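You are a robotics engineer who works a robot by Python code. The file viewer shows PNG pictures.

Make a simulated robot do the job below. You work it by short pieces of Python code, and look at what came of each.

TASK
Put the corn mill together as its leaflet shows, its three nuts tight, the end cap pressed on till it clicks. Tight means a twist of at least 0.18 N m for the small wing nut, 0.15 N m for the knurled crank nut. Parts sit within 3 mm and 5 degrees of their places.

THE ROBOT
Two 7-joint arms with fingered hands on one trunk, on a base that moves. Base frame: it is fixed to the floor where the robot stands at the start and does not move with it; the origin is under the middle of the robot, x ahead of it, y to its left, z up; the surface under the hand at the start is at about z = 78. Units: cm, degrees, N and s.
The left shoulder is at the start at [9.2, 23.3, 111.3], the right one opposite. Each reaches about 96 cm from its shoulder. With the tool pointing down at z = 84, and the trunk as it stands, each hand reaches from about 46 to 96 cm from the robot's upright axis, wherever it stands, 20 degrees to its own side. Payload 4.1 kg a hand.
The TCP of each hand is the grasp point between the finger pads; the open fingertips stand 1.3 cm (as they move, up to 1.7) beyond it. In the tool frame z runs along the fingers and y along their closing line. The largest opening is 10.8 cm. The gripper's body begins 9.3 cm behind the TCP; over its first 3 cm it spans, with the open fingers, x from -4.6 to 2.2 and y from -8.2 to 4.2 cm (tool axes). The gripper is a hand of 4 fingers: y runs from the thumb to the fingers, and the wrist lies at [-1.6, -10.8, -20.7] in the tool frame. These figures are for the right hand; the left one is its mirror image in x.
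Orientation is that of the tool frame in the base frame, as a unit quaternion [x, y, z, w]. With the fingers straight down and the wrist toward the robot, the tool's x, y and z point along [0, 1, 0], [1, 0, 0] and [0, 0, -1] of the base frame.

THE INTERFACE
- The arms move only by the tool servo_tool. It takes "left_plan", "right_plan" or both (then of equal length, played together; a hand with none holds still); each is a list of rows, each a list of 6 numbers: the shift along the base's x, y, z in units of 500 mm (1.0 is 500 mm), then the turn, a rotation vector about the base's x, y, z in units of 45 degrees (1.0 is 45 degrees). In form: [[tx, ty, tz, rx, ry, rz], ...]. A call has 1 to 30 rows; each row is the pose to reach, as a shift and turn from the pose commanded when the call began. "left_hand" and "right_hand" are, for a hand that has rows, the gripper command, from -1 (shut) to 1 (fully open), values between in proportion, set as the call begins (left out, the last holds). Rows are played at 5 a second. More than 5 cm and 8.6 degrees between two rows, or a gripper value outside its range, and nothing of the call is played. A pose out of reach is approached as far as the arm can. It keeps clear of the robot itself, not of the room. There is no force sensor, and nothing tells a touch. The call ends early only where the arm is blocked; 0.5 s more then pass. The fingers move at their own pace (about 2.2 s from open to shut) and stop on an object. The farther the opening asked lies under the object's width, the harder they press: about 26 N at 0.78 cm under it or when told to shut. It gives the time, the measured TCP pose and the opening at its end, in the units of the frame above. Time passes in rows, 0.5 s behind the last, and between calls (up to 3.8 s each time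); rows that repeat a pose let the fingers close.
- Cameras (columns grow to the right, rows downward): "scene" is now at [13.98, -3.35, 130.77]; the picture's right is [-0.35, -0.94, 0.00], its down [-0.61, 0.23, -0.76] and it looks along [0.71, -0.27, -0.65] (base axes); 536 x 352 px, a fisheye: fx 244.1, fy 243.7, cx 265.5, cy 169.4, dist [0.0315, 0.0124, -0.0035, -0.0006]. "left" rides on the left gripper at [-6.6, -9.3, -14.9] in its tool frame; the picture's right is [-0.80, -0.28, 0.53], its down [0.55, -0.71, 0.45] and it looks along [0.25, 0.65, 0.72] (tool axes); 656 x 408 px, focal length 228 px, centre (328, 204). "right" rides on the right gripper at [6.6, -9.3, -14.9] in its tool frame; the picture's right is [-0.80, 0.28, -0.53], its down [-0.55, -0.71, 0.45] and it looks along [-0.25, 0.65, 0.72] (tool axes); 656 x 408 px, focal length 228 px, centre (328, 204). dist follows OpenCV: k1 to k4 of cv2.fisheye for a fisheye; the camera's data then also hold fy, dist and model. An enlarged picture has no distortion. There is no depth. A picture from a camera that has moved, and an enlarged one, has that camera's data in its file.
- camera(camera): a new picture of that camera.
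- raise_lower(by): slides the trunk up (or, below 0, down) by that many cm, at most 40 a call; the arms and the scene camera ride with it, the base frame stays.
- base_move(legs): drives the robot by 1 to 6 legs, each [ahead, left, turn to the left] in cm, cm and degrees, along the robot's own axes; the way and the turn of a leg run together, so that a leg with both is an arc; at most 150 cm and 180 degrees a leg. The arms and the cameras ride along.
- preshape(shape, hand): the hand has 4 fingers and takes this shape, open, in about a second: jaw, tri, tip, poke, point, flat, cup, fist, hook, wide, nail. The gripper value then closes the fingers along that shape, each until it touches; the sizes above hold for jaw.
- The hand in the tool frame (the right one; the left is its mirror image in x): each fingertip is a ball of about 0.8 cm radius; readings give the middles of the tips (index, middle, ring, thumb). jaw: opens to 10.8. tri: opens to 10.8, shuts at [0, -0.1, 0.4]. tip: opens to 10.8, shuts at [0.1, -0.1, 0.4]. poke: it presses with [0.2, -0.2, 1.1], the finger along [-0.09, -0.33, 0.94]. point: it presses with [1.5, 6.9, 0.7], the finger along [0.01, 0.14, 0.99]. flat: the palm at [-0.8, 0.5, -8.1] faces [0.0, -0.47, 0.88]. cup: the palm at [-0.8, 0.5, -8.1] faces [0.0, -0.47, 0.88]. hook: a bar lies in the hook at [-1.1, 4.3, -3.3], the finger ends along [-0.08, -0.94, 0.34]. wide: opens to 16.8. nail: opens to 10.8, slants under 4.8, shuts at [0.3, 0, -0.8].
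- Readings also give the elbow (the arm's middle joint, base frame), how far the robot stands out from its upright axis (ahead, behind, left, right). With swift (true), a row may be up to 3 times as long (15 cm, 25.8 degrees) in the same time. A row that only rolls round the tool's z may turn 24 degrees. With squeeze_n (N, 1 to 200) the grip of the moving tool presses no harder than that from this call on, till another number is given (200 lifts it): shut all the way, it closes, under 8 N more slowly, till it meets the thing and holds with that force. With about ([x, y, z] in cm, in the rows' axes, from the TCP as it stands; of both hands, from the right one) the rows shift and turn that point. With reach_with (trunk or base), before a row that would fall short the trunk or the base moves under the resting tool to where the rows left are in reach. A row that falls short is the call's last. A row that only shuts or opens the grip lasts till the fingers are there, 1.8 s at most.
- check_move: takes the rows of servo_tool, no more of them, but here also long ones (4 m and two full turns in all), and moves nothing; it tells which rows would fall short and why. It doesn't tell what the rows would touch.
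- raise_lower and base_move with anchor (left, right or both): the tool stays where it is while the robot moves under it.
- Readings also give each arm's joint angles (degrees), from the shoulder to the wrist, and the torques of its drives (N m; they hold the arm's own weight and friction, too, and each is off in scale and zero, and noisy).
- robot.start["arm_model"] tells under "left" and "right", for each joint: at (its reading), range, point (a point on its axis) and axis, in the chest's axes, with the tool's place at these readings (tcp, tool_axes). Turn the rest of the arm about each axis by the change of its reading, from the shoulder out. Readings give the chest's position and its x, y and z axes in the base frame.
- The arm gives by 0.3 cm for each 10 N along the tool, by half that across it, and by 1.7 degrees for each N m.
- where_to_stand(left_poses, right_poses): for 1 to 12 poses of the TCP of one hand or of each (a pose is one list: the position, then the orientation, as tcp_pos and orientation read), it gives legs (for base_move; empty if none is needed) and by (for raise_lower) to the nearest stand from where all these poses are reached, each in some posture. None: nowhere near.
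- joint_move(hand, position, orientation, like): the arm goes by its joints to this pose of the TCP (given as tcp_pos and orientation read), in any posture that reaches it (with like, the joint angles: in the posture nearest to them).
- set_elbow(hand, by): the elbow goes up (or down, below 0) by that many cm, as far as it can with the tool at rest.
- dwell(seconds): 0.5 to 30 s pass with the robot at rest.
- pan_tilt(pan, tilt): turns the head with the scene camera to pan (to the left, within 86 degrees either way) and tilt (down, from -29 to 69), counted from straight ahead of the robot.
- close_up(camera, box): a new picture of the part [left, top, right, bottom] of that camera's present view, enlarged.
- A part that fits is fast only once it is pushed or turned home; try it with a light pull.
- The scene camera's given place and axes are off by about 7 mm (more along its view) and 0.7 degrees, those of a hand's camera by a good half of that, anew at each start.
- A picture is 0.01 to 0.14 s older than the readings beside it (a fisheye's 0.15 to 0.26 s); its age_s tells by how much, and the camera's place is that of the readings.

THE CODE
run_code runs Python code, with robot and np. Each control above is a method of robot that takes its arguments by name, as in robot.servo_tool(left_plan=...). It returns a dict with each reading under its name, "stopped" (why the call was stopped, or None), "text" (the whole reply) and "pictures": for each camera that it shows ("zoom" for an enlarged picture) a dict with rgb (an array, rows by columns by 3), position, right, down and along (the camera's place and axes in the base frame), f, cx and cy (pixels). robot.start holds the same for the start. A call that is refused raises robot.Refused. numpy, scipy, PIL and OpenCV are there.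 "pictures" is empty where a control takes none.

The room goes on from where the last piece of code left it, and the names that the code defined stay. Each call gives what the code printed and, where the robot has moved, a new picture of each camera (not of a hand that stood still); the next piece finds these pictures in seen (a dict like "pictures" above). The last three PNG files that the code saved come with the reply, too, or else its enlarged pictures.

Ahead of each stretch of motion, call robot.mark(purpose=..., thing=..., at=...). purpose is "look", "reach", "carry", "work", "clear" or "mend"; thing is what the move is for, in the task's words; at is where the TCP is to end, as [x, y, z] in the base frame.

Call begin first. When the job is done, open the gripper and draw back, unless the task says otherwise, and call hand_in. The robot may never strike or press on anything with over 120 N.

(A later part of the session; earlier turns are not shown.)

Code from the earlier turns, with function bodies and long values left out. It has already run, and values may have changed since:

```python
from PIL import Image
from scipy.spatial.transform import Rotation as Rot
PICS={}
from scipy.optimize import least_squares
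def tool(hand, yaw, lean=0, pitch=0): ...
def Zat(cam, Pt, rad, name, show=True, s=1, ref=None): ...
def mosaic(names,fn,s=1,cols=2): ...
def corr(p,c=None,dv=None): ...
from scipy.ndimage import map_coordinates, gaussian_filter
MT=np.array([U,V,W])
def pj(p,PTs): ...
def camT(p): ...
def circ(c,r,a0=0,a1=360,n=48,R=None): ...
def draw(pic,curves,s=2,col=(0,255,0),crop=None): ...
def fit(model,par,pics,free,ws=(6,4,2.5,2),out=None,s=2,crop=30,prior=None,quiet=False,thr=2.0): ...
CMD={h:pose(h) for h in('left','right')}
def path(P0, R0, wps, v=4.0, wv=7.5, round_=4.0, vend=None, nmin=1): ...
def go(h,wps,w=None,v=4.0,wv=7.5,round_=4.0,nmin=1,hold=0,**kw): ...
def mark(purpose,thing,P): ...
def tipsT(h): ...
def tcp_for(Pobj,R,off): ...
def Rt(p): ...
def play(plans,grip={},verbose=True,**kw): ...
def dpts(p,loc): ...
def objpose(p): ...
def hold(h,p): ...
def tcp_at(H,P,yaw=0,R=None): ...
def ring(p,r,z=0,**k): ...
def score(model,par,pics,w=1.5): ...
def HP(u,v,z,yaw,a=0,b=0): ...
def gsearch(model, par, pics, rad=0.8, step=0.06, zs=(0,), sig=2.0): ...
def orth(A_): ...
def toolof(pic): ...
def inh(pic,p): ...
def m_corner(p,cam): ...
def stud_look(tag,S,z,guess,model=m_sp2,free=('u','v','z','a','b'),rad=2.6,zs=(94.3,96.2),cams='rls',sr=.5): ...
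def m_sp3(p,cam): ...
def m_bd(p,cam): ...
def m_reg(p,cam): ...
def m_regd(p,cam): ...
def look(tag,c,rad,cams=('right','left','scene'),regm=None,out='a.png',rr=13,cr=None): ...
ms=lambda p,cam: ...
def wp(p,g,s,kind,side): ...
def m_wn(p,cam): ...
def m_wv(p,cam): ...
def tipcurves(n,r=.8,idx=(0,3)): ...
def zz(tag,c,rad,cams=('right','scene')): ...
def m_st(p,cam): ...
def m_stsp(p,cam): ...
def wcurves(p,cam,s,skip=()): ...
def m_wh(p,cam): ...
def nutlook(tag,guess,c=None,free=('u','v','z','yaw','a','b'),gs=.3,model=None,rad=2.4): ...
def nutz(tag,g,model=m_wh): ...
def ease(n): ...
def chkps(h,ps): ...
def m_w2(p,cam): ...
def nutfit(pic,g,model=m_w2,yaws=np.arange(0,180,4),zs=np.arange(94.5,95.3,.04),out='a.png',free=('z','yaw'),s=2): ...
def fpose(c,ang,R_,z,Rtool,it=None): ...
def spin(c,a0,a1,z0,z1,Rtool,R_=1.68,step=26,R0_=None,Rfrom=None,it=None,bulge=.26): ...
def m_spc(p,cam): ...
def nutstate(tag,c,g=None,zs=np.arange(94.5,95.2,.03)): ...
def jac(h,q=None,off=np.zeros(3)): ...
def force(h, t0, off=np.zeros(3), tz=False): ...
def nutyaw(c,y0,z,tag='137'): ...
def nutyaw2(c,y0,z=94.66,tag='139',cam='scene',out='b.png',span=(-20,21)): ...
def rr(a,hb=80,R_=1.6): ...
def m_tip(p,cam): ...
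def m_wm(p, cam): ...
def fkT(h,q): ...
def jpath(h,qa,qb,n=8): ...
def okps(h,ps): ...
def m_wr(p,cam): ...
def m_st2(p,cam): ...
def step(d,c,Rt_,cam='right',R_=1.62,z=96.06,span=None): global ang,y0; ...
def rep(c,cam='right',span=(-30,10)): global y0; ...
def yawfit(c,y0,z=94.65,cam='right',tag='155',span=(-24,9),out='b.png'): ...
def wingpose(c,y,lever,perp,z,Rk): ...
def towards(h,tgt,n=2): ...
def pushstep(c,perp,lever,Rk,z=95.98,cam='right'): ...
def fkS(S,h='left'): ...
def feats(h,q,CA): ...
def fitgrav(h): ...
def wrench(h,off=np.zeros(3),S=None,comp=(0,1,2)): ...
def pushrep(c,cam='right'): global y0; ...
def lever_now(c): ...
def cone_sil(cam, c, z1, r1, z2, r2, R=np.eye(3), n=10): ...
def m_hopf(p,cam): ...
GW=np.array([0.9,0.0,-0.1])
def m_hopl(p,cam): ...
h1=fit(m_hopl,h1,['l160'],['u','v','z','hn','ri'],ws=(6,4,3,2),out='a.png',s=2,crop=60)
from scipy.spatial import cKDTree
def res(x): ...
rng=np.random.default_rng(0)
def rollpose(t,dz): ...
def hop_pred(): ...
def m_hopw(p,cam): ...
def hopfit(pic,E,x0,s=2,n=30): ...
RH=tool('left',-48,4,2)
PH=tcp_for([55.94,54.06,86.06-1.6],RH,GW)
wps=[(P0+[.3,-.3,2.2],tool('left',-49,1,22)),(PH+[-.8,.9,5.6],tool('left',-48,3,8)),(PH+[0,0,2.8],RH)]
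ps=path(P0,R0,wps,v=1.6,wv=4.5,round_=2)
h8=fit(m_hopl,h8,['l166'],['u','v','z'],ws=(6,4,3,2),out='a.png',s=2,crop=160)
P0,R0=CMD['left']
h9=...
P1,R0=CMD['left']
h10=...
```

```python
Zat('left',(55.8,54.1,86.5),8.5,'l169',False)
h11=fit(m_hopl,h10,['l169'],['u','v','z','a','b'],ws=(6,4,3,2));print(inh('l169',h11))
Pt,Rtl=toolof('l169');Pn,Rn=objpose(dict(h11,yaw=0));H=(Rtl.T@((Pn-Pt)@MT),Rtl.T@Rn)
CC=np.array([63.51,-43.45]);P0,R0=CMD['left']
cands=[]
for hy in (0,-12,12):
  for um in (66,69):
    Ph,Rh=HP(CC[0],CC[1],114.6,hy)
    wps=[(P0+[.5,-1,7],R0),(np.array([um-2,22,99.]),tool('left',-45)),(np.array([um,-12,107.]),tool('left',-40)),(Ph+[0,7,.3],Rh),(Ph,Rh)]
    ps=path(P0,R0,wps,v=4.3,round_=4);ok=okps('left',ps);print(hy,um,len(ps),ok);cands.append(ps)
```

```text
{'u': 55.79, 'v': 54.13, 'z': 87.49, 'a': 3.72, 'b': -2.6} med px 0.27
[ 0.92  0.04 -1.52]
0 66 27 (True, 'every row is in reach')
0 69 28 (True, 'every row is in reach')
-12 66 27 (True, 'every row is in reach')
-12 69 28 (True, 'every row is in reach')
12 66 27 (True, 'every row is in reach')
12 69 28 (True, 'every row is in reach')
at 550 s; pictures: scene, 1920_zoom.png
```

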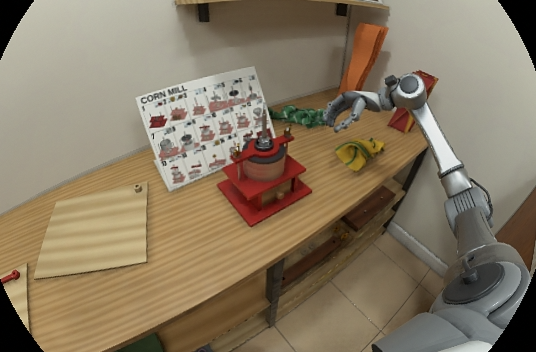

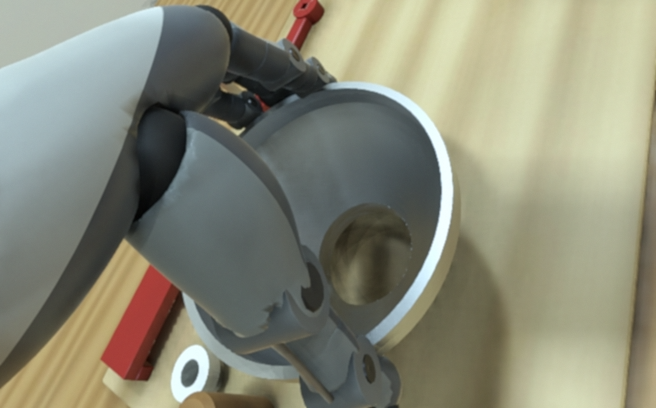

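```python
Ph,Rh=HP(CC[0],CC[1],115.0,0)
wps=[(P0+[.5,-1,7],R0),(np.array([64,22,99.]),tool('left',-45)),(np.array([66,-12,108.]),Rh),(Ph+[0,6,0],Rh)]
ps=path(P0,R0,wps,v=3.9,round_=4);ok=okps('left',ps);print(len(ps),ok)
if ok[0]:
    play({'left':ps});g=hop_pred()
    Zat('left',(g['u'],g['v'],g['z']-1),8.5,'l170',False)
    h12=fit(m_hopl,dict(h11,**{k:g[k] for k in 'uvzab'}),['l170'],['u','v','z','a','b'],ws=(8,6,4,3,2),out='a.png',s=2,crop=260);print(inh('l170',h12))
```

```text
28 (True, 'every row is in reach')
left t 557.3 T [ 62.77 -38.13 113.64] err [0.07 0.11 0.02] [-0.15 -0.04  0.  ] w 11.57 tips [[-0.9, 6.29, 0.29], [0.94, 6.72, 0.35], [2.69, 6.42, -0.03], [0.83, -6.71, -0.09]] q [115.5, 37.1, -79.2, 100.5, 87.0, -58.3, 66.3]
{'u': 63.29, 'v': -37.09, 'z': 115.32, 'a': -2.18, 'b': 2.4} med px 0.35
[ 0.85 -0.3  -1.99]
at 557 s; pictures: scene, left, a.png
```

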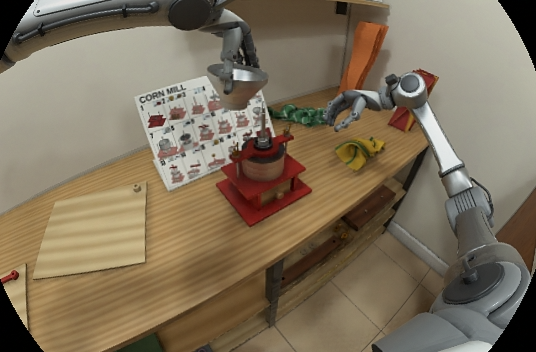

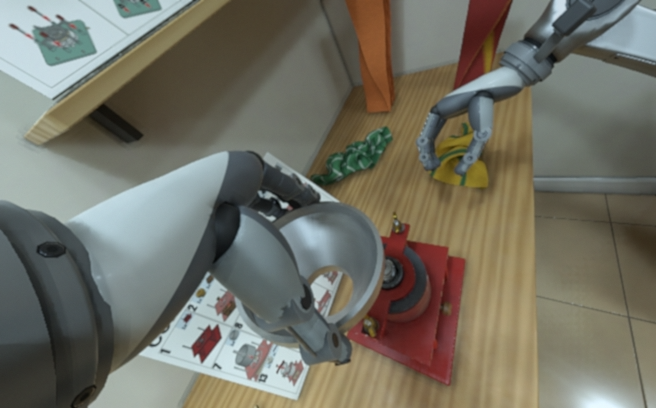

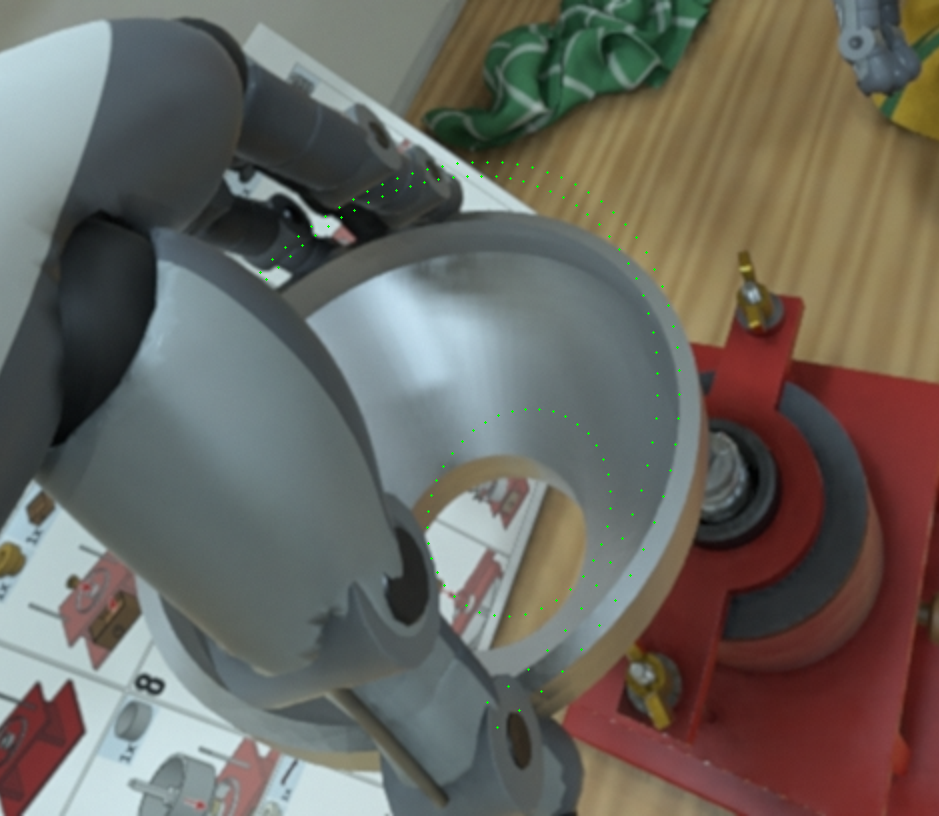

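```python
def hopsearch(pic,g,model=m_hopl):
    best=None;P,R=toolof(pic);Rt_=MT@R;c0=np.array([g['u'],g['v'],g['z']]);pv=c0-6.2*Rt_[:,1];Rw=Rt(dict(g,yaw=0))
    p=corr(pic);im=p['rgb'].astype(float);gx=gaussian_filter(im,(2,2,0),order=(0,1,0));gy=gaussian_filter(im,(2,2,0),order=(1,0,0));cam=camT(p)
    for ax_ in np.arange(-3,15,1.):
      for ay in np.arange(-8,8.1,1.):
        Q=Rot.from_rotvec(np.radians(ax_)*Rt_[:,0]).as_matrix()@Rot.from_rotvec(np.radians(ay)*Rt_[:,1]).as_matrix();z=(Q@Rw)[:,2]
        for dz in (-.3,0,.3,.6):
            c=pv+Q@(c0-pv)+dz*Rt_[:,2];q=dict(g,u=c[0],v=c[1],z=c[2],a=-np.degrees(np.arcsin(z[1])),b=np.degrees(np.arctan2(z[0],z[2])),yaw=0)
            qs=[pj(p,c_) for c_ in model(q,cam)];X=np.vstack(qs);N=np.vstack([np.gradient(x,axis=0) for x in qs]);N=np.stack([-N[:,1],N[:,0]],1);N/=np.linalg.norm(N,axis=1)[:,None]+1e-9
            xi=np.clip(X[:,0].astype(int),0,im.shape[1]-1);yi=np.clip(X[:,1].astype(int),0,im.shape[0]-1);e=np.minimum(np.linalg.norm(gx[yi,xi]*N[:,0,None]+gy[yi,xi]*N[:,1,None],axis=-1),5).mean()
            if best is None or e>best[0]: best=(e,q,ax_,ay,dz)
    print(best[0],best[2:]);return fit(model,best[1],[pic],['u','v','z','a','b'],ws=(6,4,3,2)),best[0]
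Zat('left',(63.4,-37.5,114),8.5,'l171',False);g=hop_pred()
h12,sc=hopsearch('l171',dict(h11,**{k:g[k] for k in 'uvzab'}));print(inh('l171',h12))
im1=draw('l171',m_hopl(h12,camT(corr('l171'))),1);im1.save('b.png')
if sc>2.2 and abs(h12['a'])<16 and abs(h12['b'])<16:
    Pt,Rtl=toolof('l171');Pn,Rn=objpose(dict(h12,yaw=0));H=(Rtl.T@((Pn-Pt)@MT),Rtl.T@Rn)
    wps=[HP(CC[0],CC[1]+3,115.1,0),HP(CC[0],CC[1],115.0,0),HP(CC[0],CC[1],105.6,0)]
    ps=path(*CMD['left'],wps,v=1.8,round_=.8);ok=okps('left',ps);print(len(ps),ok)
    if ok[0]:
        play({'left':ps},{'left':10.9},squeeze_n=22)
        look('172',(CC[0],CC[1],99.5),7,cams=('right','scene'));Zat('left',(CC[0],CC[1],104.5),8.5,'l172',False)
```

```text
4.282181553404419 (np.float64(6.0), np.float64(8.0), 0)
{'u': 63.54, 'v': -37.36, 'z': 114.28, 'a': 9.67, 'b': -3.5} med px 0.23
[ 1.    0.01 -0.94]
11 (True, 'every row is in reach')
left t 560.0 T [ 62.66 -44.39 104.74] err [ 0.01 -0.05 -0.27] [-0.03  0.11 -0.08] w 10.14 tips [[-0.82, 4.27, 0.83], [0.75, 6.43, 0.28], [3.02, 7.21, -0.28], [0.66, -5.81, 0.18]] q [105.5, 30.9, -83.0, 100.3, 68.3, -46.0, 79.8]
r172 [ 0.03 -0.01  0.02 -0.19  0.16  0.04] s172 [-0.19 -0.12 -0.15 -0.04  0.04 -0.  ]
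at 560 s; pictures: scene, left, b.png, a.png
```

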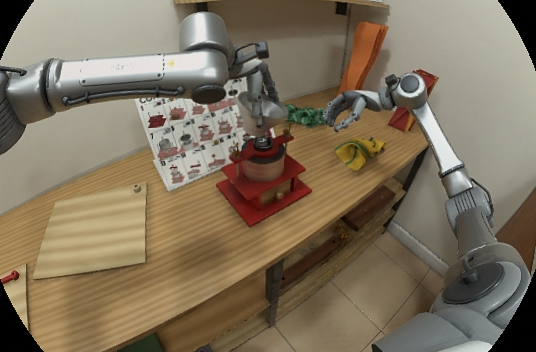

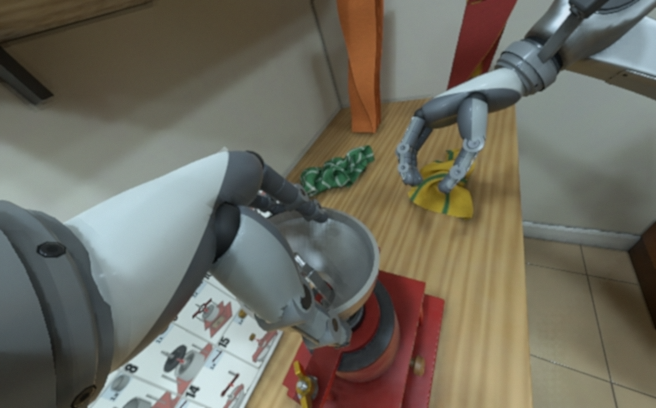

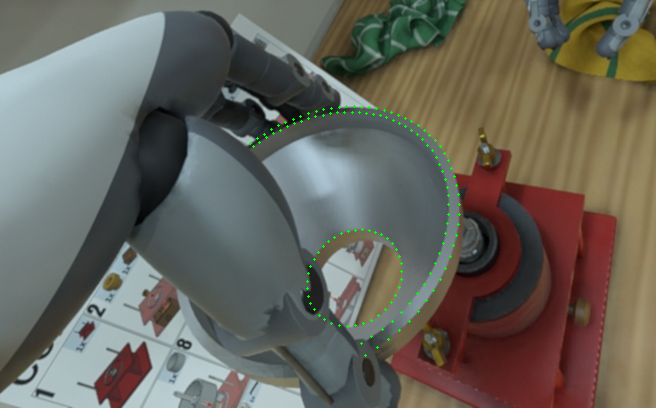

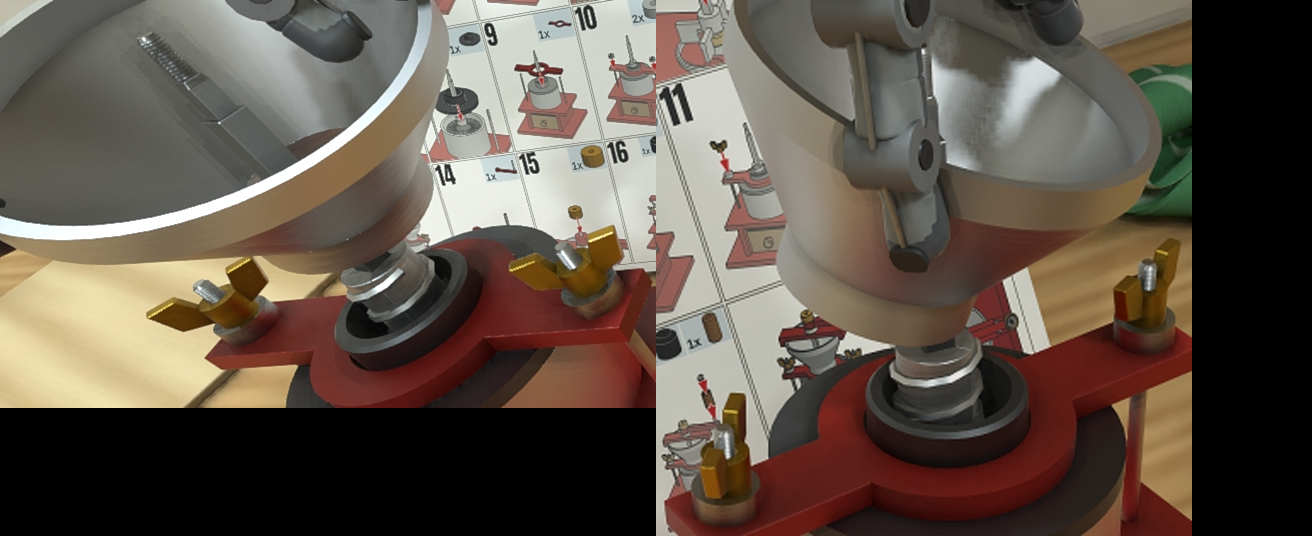

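```python
def hopfitm(obs,x0,n=12):
    def res(x):
        p=dict(u=x[0],v=x[1],z=x[2],a=x[3],b=x[4]);out=[]
        for pic,E,s,off in obs:
            pc=corr(pic)
            for k,(r_,z_) in dict(top=(6.2,0),band=(6.2,-1.2),neck=(2.97,-7.48),neckt=(2.97,-6.0)).items():
                if k in E: out+=list(cKDTree(pj(pc,ring(p,r_,z_,n=1500))).query((np.array(E[k])-off)/s)[0])
        return np.array(out)
    best=None;x0=np.array(x0,float);lim=np.array([4,4,4,40,40])
    for k in range(n):
        so=least_squares(res,x0+np.clip(rng.normal(size=5),-2,2)*[.7,.7,.6,7,7],bounds=(x0-lim,x0+lim),x_scale=[.2,.2,.2,2,2],diff_step=1e-4)
        if best is None or so.cost<best.cost: best=so
    x=best.x;h=dict(h11,u=x[0],v=x[1],z=x[2],a=x[3],b=x[4],yaw=0);print(x,np.abs(best.fun).mean());return h
def hopdraw(h,pics,fn='a.png'): mosaic([draw(n,[ring(h,6.2,0,n=80),ring(h,6.2,-1.2,n=80),ring(h,2.97,-7.48,n=40),ring(h,2.97,-6.0,n=40)],1) for n in pics],fn)
Er=dict(top=[(0,222),(80,234),(180,220),(280,184),(370,122),(420,55),(433,10)],band=[(60,262),(150,259),(260,230),(360,170),(420,108),(447,40)],neck=[(280,269),(330,275),(390,253),(430,210)])
Es=dict(top=[(745,20),(790,85),(980,178),(1060,187),(1130,172),(1160,125),(1130,70)],band=[(760,100),(830,168),(980,222),(1070,226),(1140,200)],neck=[(776,262),(800,305),(860,338),(920,346),(965,328)],neckt=[(800,250),(860,293),(920,306),(965,295)])
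h13=hopfitm([('r172',Er,1,(0,0)),('s172',Es,1,(656,0))],[63.5,-44,104.5,20,0]);hopdraw(h13,['r172','s172','l172'])
print('axis',Rt(h13)[:,2],'neck centre',dpts(h13,[[0,0,-7.48],[0,0,-6]]));T_=tipsT('left');Q=(T_-[h13['u'],h13['v'],h13['z']])@Rt(h13);print(T_,np.c_[np.hypot(Q[:,0],Q[:,1]),np.degrees(np.arctan2(Q[:,1],Q[:,0])),Q[:,2]],wrench('left'))
```

```text
[ 64.19 -44.13 105.14  15.27 -10.09] 2.8187407720584665
axis [-0.17 -0.26  0.95] neck centre [[ 65.45 -42.16  98.03]
 [ 65.2  -42.55  99.44]]
[[ 64.82 -48.26 104.8 ]
 [ 67.48 -48.7  105.15]
 [ 69.74 -47.71 105.12]
 [ 59.23 -39.81 103.56]] [[  4.14 -82.26   0.66]
 [  5.6  -54.56   0.66]
 [  6.6  -34.23  -0.01]
 [  6.52 142.31  -1.8 ]] (array([0.4 , 0.62, 2.06]), array([ 1.22,  0.66,  0.69, -0.49, -0.3 ,  0.1 , -0.06]))
at 560 s; pictures: a.png
```

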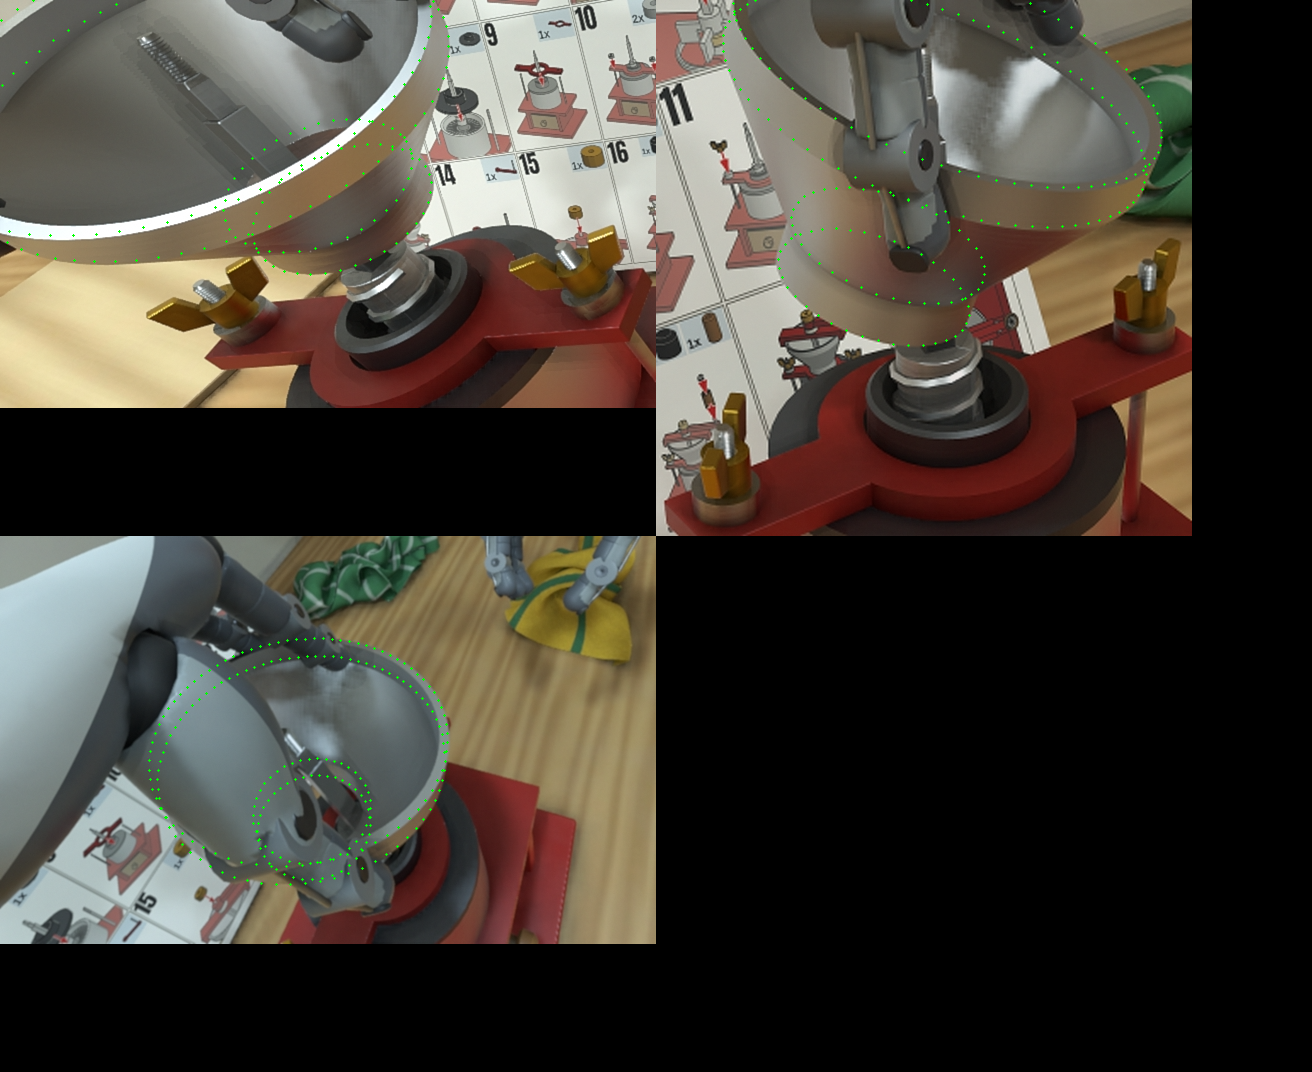

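```python
def m_hop3(p,cam):
    q0=p.get('ref',p);c=np.array([p['u'],p['v'],p['z']]);R=Rt(p);d=Rt(q0).T@(cam-np.array([q0['u'],q0['v'],q0['z']]));az=np.degrees(np.arctan2(d[1],d[0]));cc=lambda z: dpts(p,[[0,0,z]])[0]
    if cam[2]>126: return [circ(c,6.2,az+20,az+130,24,R),circ(c,6.2,az-110,az-20,20,R),circ(cc(-1.2),6.2,az+15,az+65,12,R),circ(cc(-1.2),6.2,az-65,az-15,12,R),circ(cc(-7.48),2.97,az-75,az+75,24,R)]
    if cam[1]<-60: return [circ(c,6.2,az-55,az+100,36,R),circ(c,5.81,az-55,az+100,36,R),circ(cc(-1.2),6.2,az-50,az+70,24,R),circ(cc(-7.48),2.97,az-65,az+65,24,R)]
    return [circ(c,6.2,150,255,30,R),circ(c,5.81,150,255,30,R)]
h13['ref']={k:v for k,v in h13.items() if k!='ref'}
h14=fit(m_hop3,h13,['r172','s172'],['u','v','z','a','b'],ws=(5,4,3,2),out='b.png',s=1,crop=60)
H=hold('left',h14);Rw0=Rt(h14);ax=np.cross(Rw0[:,2],[0,0,1.]);angl=np.arccos(Rw0[2,2]);ax/=np.linalg.norm(ax);c0=np.array([h14['u'],h14['v'],h14['z']])
def lev(t,z): return tcp_at(H,[*(c0[:2]+(CC-c0[:2])*t),z],R=MT.T@(Rot.from_rotvec(ax*angl*t).as_matrix()@Rw0))
ps=[lev(t,z) for t,z in ((.15,105.1),(.4,105.0),(.68,104.85),(.9,104.6),(1,104.2),(1,103.6),(1,103.2),(1,103.05))]
ok=okps('left',ps);print(ok)
if ok[0] and abs(h14['a']-h13['a'])<3:
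    mark('mend','hopper',ps[-1][0]);play({'left':ps})
    look('173',(CC[0],CC[1],98),7.5,cams=('right','scene'))
```

```text
{'u': 64.16, 'v': -44.13, 'z': 105.09, 'a': 15.19, 'b': -10.64} med px 0.25
(True, 'every row is in reach')
left t 561.9 T [ 62.07 -43.63 103.16] err [ 0.06  0.02 -0.14] [-0.04  0.24  0.2 ] w 10.88 tips [[-0.87, 5.85, 0.5], [0.83, 6.15, 0.4], [2.72, 6.26, 0.02], [0.83, -6.17, 0.17]] q [90.9, 34.3, -76.7, 105.4, 53.9, -36.6, 91.1]
r173 [ 0.03 -0.03  0.01 -0.16  0.14  0.01] s173 [-0.33 -0.03 -0.01 -0.04  0.15  0.  ]
at 562 s; pictures: scene, left, b.png, a.png
```

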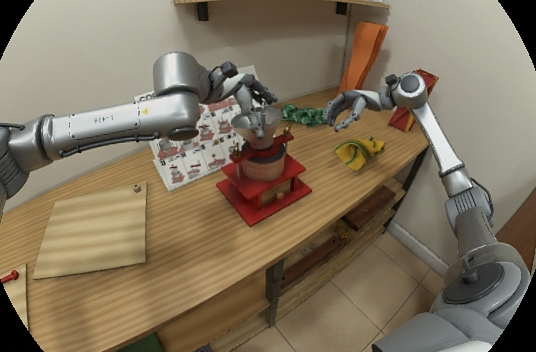

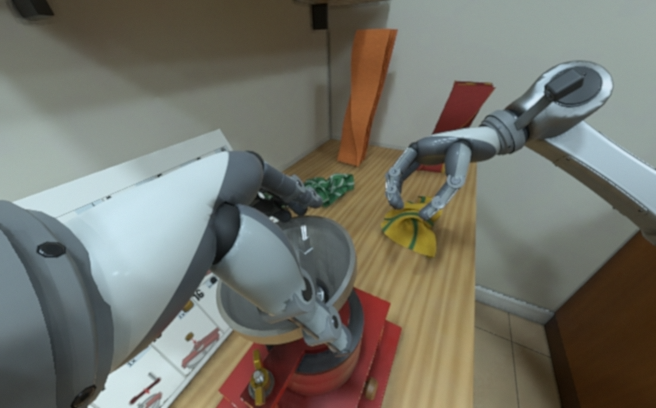

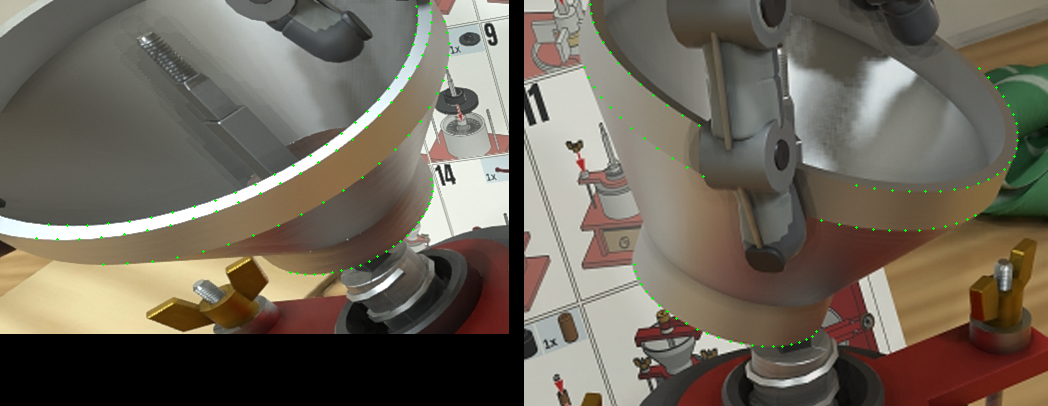

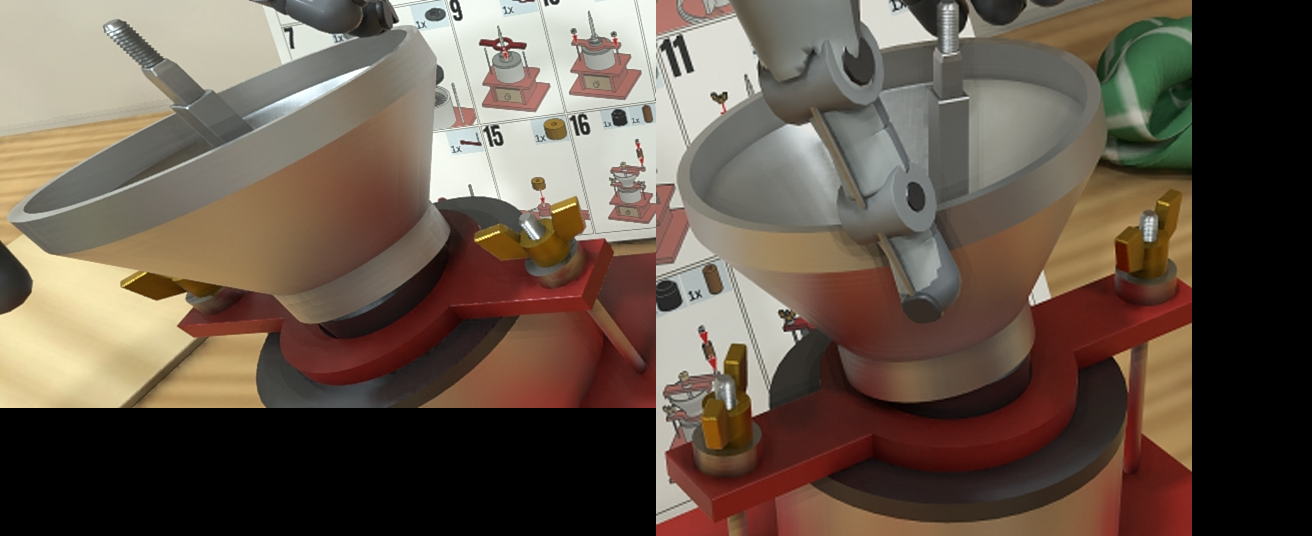

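```python
Er=dict(top=[(9,216),(60,172),(170,108),(290,56),(400,26),(420,40),(370,92),(270,150),(150,202),(40,230)],band=[(20,253),(110,240),(230,192),(340,134),(425,80)],neck=[(300,322),(360,312),(420,275),(449,235)],neckt=[(280,295),(340,283),(400,245),(430,208)])
Es=dict(top=[(678,185),(700,125),(750,90),(1020,42),(1085,60),(1103,95),(1070,160),(980,208),(780,234),(700,218)],band=[(700,245),(780,272),(870,270),(990,240),(1080,185)],neck=[(848,380),(900,401),(970,393),(1020,365)],neckt=[(840,345),(900,362),(970,352),(1020,322)])
h15=hopfitm([('r173',Er,1,(0,0)),('s173',Es,1,(656,0))],[63.8,-42.5,101.7,-8,5]);h15['ref']={k:v for k,v in h15.items() if k!='ref'}
h15=fit(m_hop3,h15,['r173','s173'],['u','v','z','a','b'],ws=(5,4,3,2));hopdraw(h15,['r173','s173'])
def hoprep(h):
    nk=ring(h,2.55,-7.48,n=200);z=Rt(h)[:,2];print('tilt',np.degrees(np.arccos(z[2])).round(1),'toward',np.degrees(np.arctan2(z[1],z[0])).round(),'neck centre',dpts(h,[[0,0,-7.48]])[0]-[*CC,0],'low',nk[nk[:,2].argmin()]-[*CC,0],'high',nk[nk[:,2].argmax()]-[*CC,0])
    T_=tipsT('left');Q=(T_-[h['u'],h['v'],h['z']])@Rt(h);print(np.c_[T_,np.hypot(Q[:,0],Q[:,1]),np.degrees(np.arctan2(Q[:,1],Q[:,0])),Q[:,2]].round(2))
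hoprep(h15)
```

```text
[ 64.92 -42.4  101.74  -5.39   9.35] 4.477402018881158
{'u': 65.12, 'v': -42.39, 'z': 101.73, 'a': -6.85, 'b': 10.37} med px 0.26
tilt 12.4 toward 34.0 neck centre [ 0.27  0.17 94.42] low [ 2.36  1.53 93.87] high [-1.79 -1.23 94.97]
[[ 65.49 -48.3  104.45   6.2  -91.18   2.02]
 [ 66.83 -47.6  103.61   5.59 -76.12   1.53]
 [ 68.24 -46.52 102.85   5.17 -56.33   1.16]
 [ 58.2  -39.11 101.3    7.56 152.85  -1.26]]
at 562 s; pictures: a.png
```

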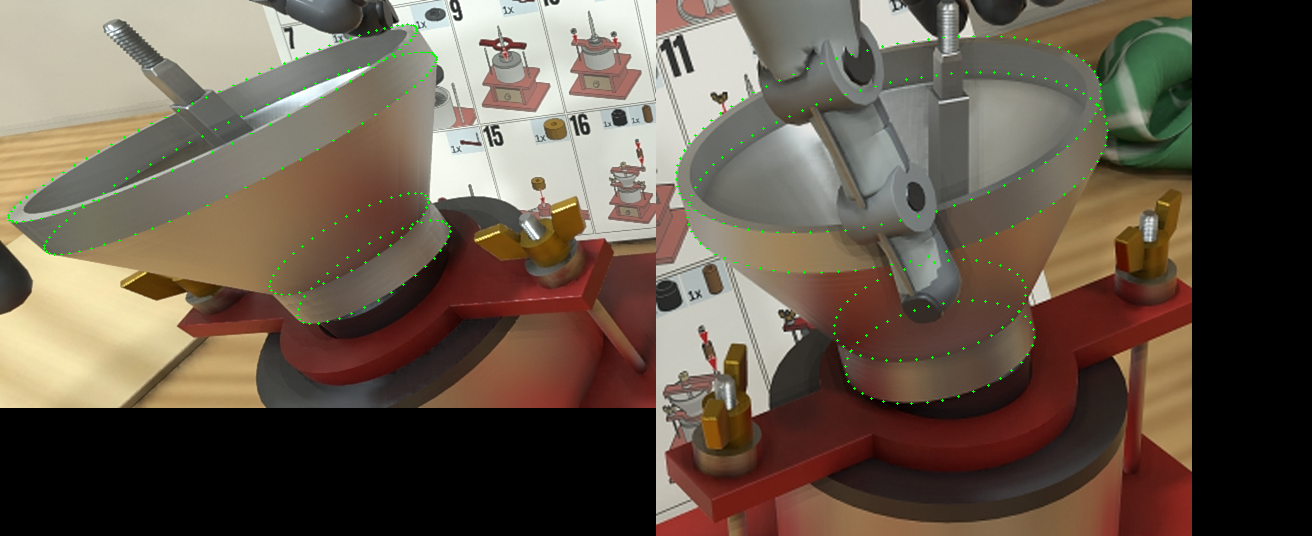

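```python
hd=np.array([np.cos(np.radians(33)),np.sin(np.radians(33)),0]);IW=np.array([-0.87,5.85,0.5])
bandpt=ring(h15,6.2,-.55,n=360);bp=bandpt[((bandpt-[h15['u'],h15['v'],0])@hd).argmax()];print(bp)
Rn_=tool('left',-57,14,2)
def npose(gap,dz=0): return tcp_for(bp+hd*(0.85+gap)+[0,0,dz],Rn_,IW),Rn_
P0,R0=CMD['left']
wps=[(P0+[-.3,.3,3.6],R0),(P0+[0,0,4]+hd*5,tool('left',-55,17,8)),npose(.9,4.2),npose(.7)]
ps=path(P0,R0,wps,v=2.4,round_=1.8);ok=okps('left',ps);print(len(ps),ok,[w_[0].round(1) for w_ in wps])
if ok[0]:
    mark('mend','hopper',ps[-1][0]);play({'left':ps});look('174',(CC[0]+1.5,CC[1]+1,98.5),8,cams=('right','scene'));print(tipsT('left'))
```

```text
[ 70.12 -39.19  99.86]
12 (True, 'every row is in reach') [array([ 61.7, -43.3, 106.9]), array([ 66.2, -40.9, 107.3]), array([ 69.2, -32.8, 104.1]), array([ 69. , -32.9,  99.9])]
left t 564.8 T [ 68.98 -32.85  99.91] err [-0.06  0.05 -0.02] [-0.14  0.13 -0.03] w 10.88 tips [[-0.87, 5.85, 0.5], [0.83, 6.15, 0.4], [2.72, 6.26, 0.02], [0.83, -6.17, 0.17]] q [101.1, 42.9, -85.6, 101.6, 88.0, -41.5, 48.4]
r174 [ 0.   -0.02 -0.   -0.03  0.22  0.03] s174 [-0.16 -0.05 -0.12 -0.05  0.02 -0.01] 
[[ 71.36 -38.29  99.85]
 [ 72.93 -37.64  99.54]
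 [ 74.61 -36.69  99.45]
 [ 66.27 -27.28  99.32]]
at 565 s; pictures: scene, left, a.png
```

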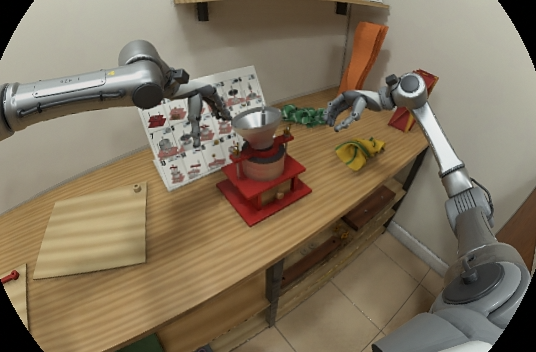

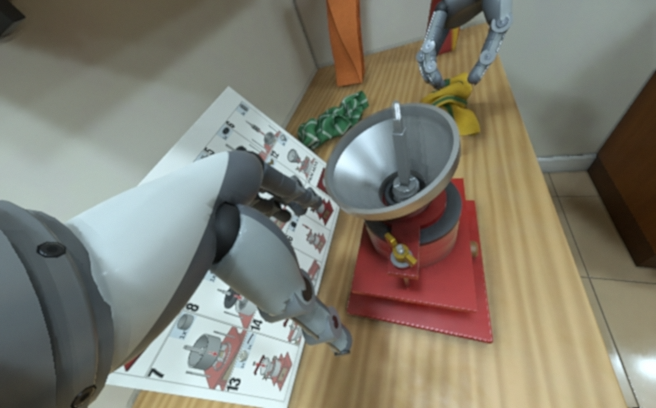

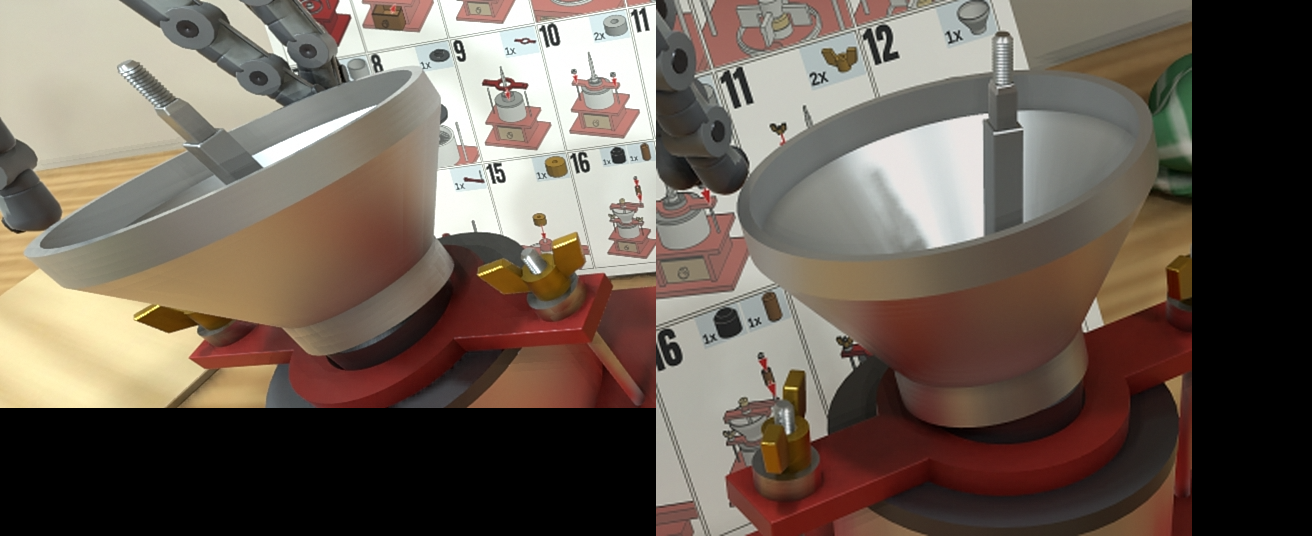

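```python
play({'left':[npose(g_) for g_ in (.4,.15,-.05,-.2,-.35,-.5,-.6,-.6)]});print(wrench('left',IW))
def hoplook(tag,g):
    look(tag,(CC[0],CC[1],98),7.8,cams=('right','scene'),out=None);pp=['r'+tag,'s'+tag];best=None
    for t in np.linspace(0,1,7):
        q=dict(g,u=g['u']+(CC[0]-g['u'])*t,v=g['v']+(CC[1]-g['v'])*t,z=g['z']+(101.3-g['z'])*t,a=g['a']*(1-t),b=g['b']*(1-t));q['ref']={k:v for k,v in q.items() if k!='ref'}
        q=fit(m_hop3,q,pp,['u','v','z','a','b'],ws=(8,6,4,3,2),quiet=True);s_=score(m_hop3,q,pp) if False else escore(m_hop3,q,pp)
        if best is None or s_>best[0]: best=(s_,q)
    q=best[1];print(round(best[0],1),{k:round(q[k],2) for k in 'uvzab'});hopdraw(q,pp);return q
def escore(model,g,pics):
    e=[]
    for pic in pics:
        p=corr(pic);im=p['rgb'].astype(float);qs=[pj(p,c_) for c_ in model(g,camT(p))];Q=np.vstack(qs);N=np.vstack([np.gradient(x,axis=0) for x in qs]);N=np.stack([-N[:,1],N[:,0]],1);N/=np.linalg.norm(N,axis=1)[:,None]+1e-9
        sm=lambda X: np.stack([map_coordinates(im[...,k],[X[:,1]-.5,X[:,0]-.5],order=1,mode='nearest') for k in range(3)],-1)
        e.append(np.minimum(np.linalg.norm(sm(Q+1.5*N)-sm(Q-1.5*N),axis=1),30).mean())
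    return np.mean(e)
h16=hoplook('175',h15);hoprep(h16)
```

```text
left t 566.5 T [ 68.14 -33.5   99.83] err [ 0.19  0.11 -0.1 ] [-0.14  0.13 -0.03] w 10.88 tips [[-0.87, 5.85, 0.5], [0.83, 6.15, 0.4], [2.72, 6.26, 0.02], [0.83, -6.17, 0.17]] q [101.4, 42.3, -85.7, 102.7, 86.3, -41.6, 51.0]
(array([-0.67,  0.04,  0.05]), array([ 0.11, -0.61,  0.17,  0.26,  0.05,  0.05, -0.08]))
r175 [ 0.02 -0.    0.01 -0.01  0.14 -0.03] s175 [-0.17 -0.02 -0.11 -0.03  0.01  0.01] 
19.1 {'u': 63.64, 'v': -43.54, 'z': 101.32, 'a': 0.29, 'b': -0.66}
tilt 0.7 toward -156.0 neck centre [ 0.22 -0.06 93.84] low [-2.1  -1.11 93.81] high [ 2.56  0.96 93.87]
[[ 70.52 -38.94  99.77   8.25  33.86  -1.65]
 [ 72.09 -38.29  99.46   9.92  31.92  -1.98]
 [ 73.77 -37.33  99.37  11.85  31.55  -2.1 ]
 [ 65.43 -27.92  99.24  15.71  83.56  -2.18]]
at 567 s; pictures: scene, left, a.png
```

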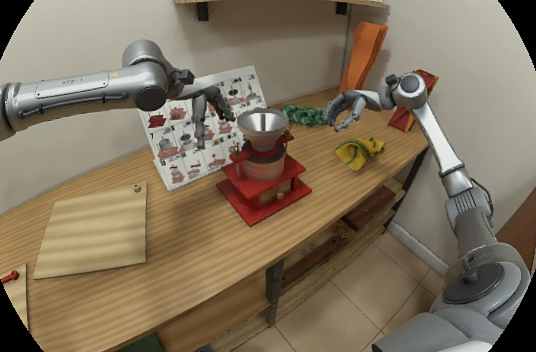

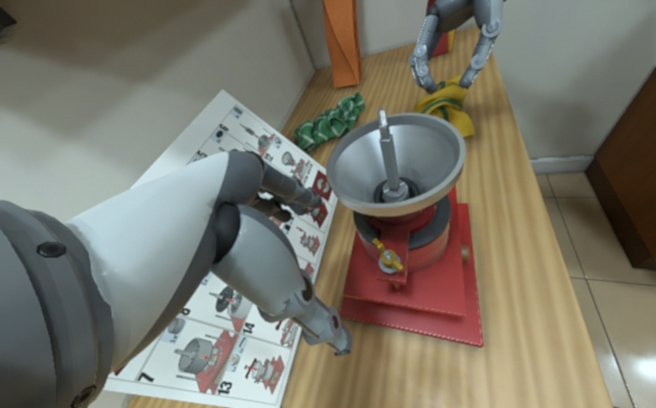

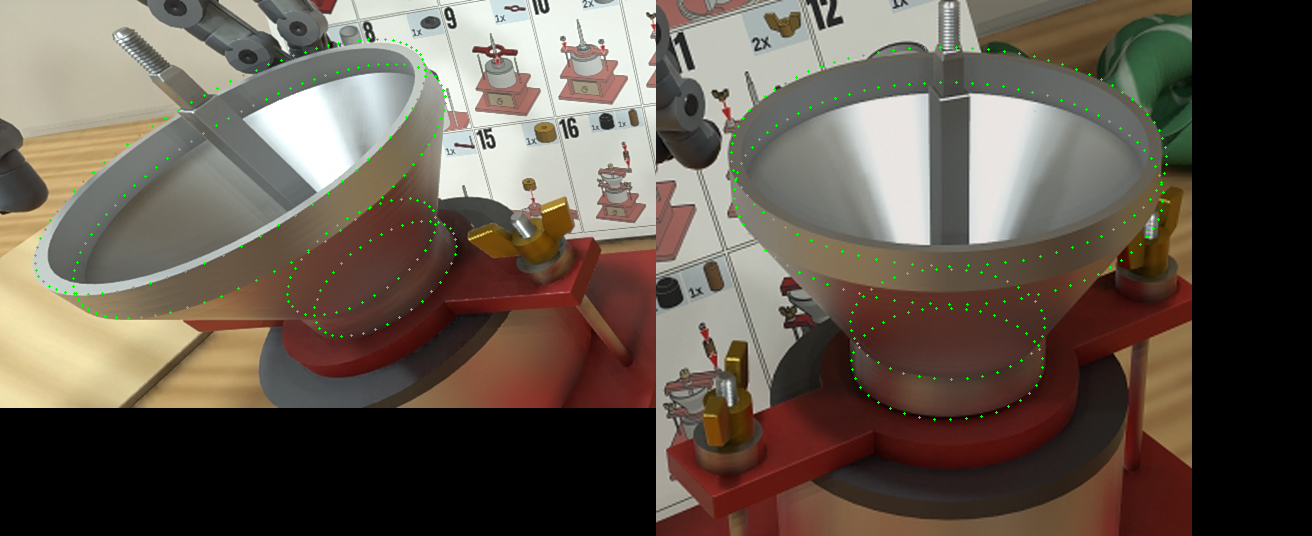

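```python
a=Image.fromarray(PICS['s0_hop']['rgb']).crop((220,110,536,240)).resize((316*4,130*4),Image.BICUBIC)
b=Image.fromarray(PICS['l160a']['rgb']).resize((1312,816),Image.BICUBIC)
c=Image.fromarray(PICS['l160b']['rgb']).resize((1312,816),Image.BICUBIC)
a.save('a.png');b.save('b.png');c.save('c.png')
```

```text
at 567 s; pictures: a.png, b.png, c.png
```

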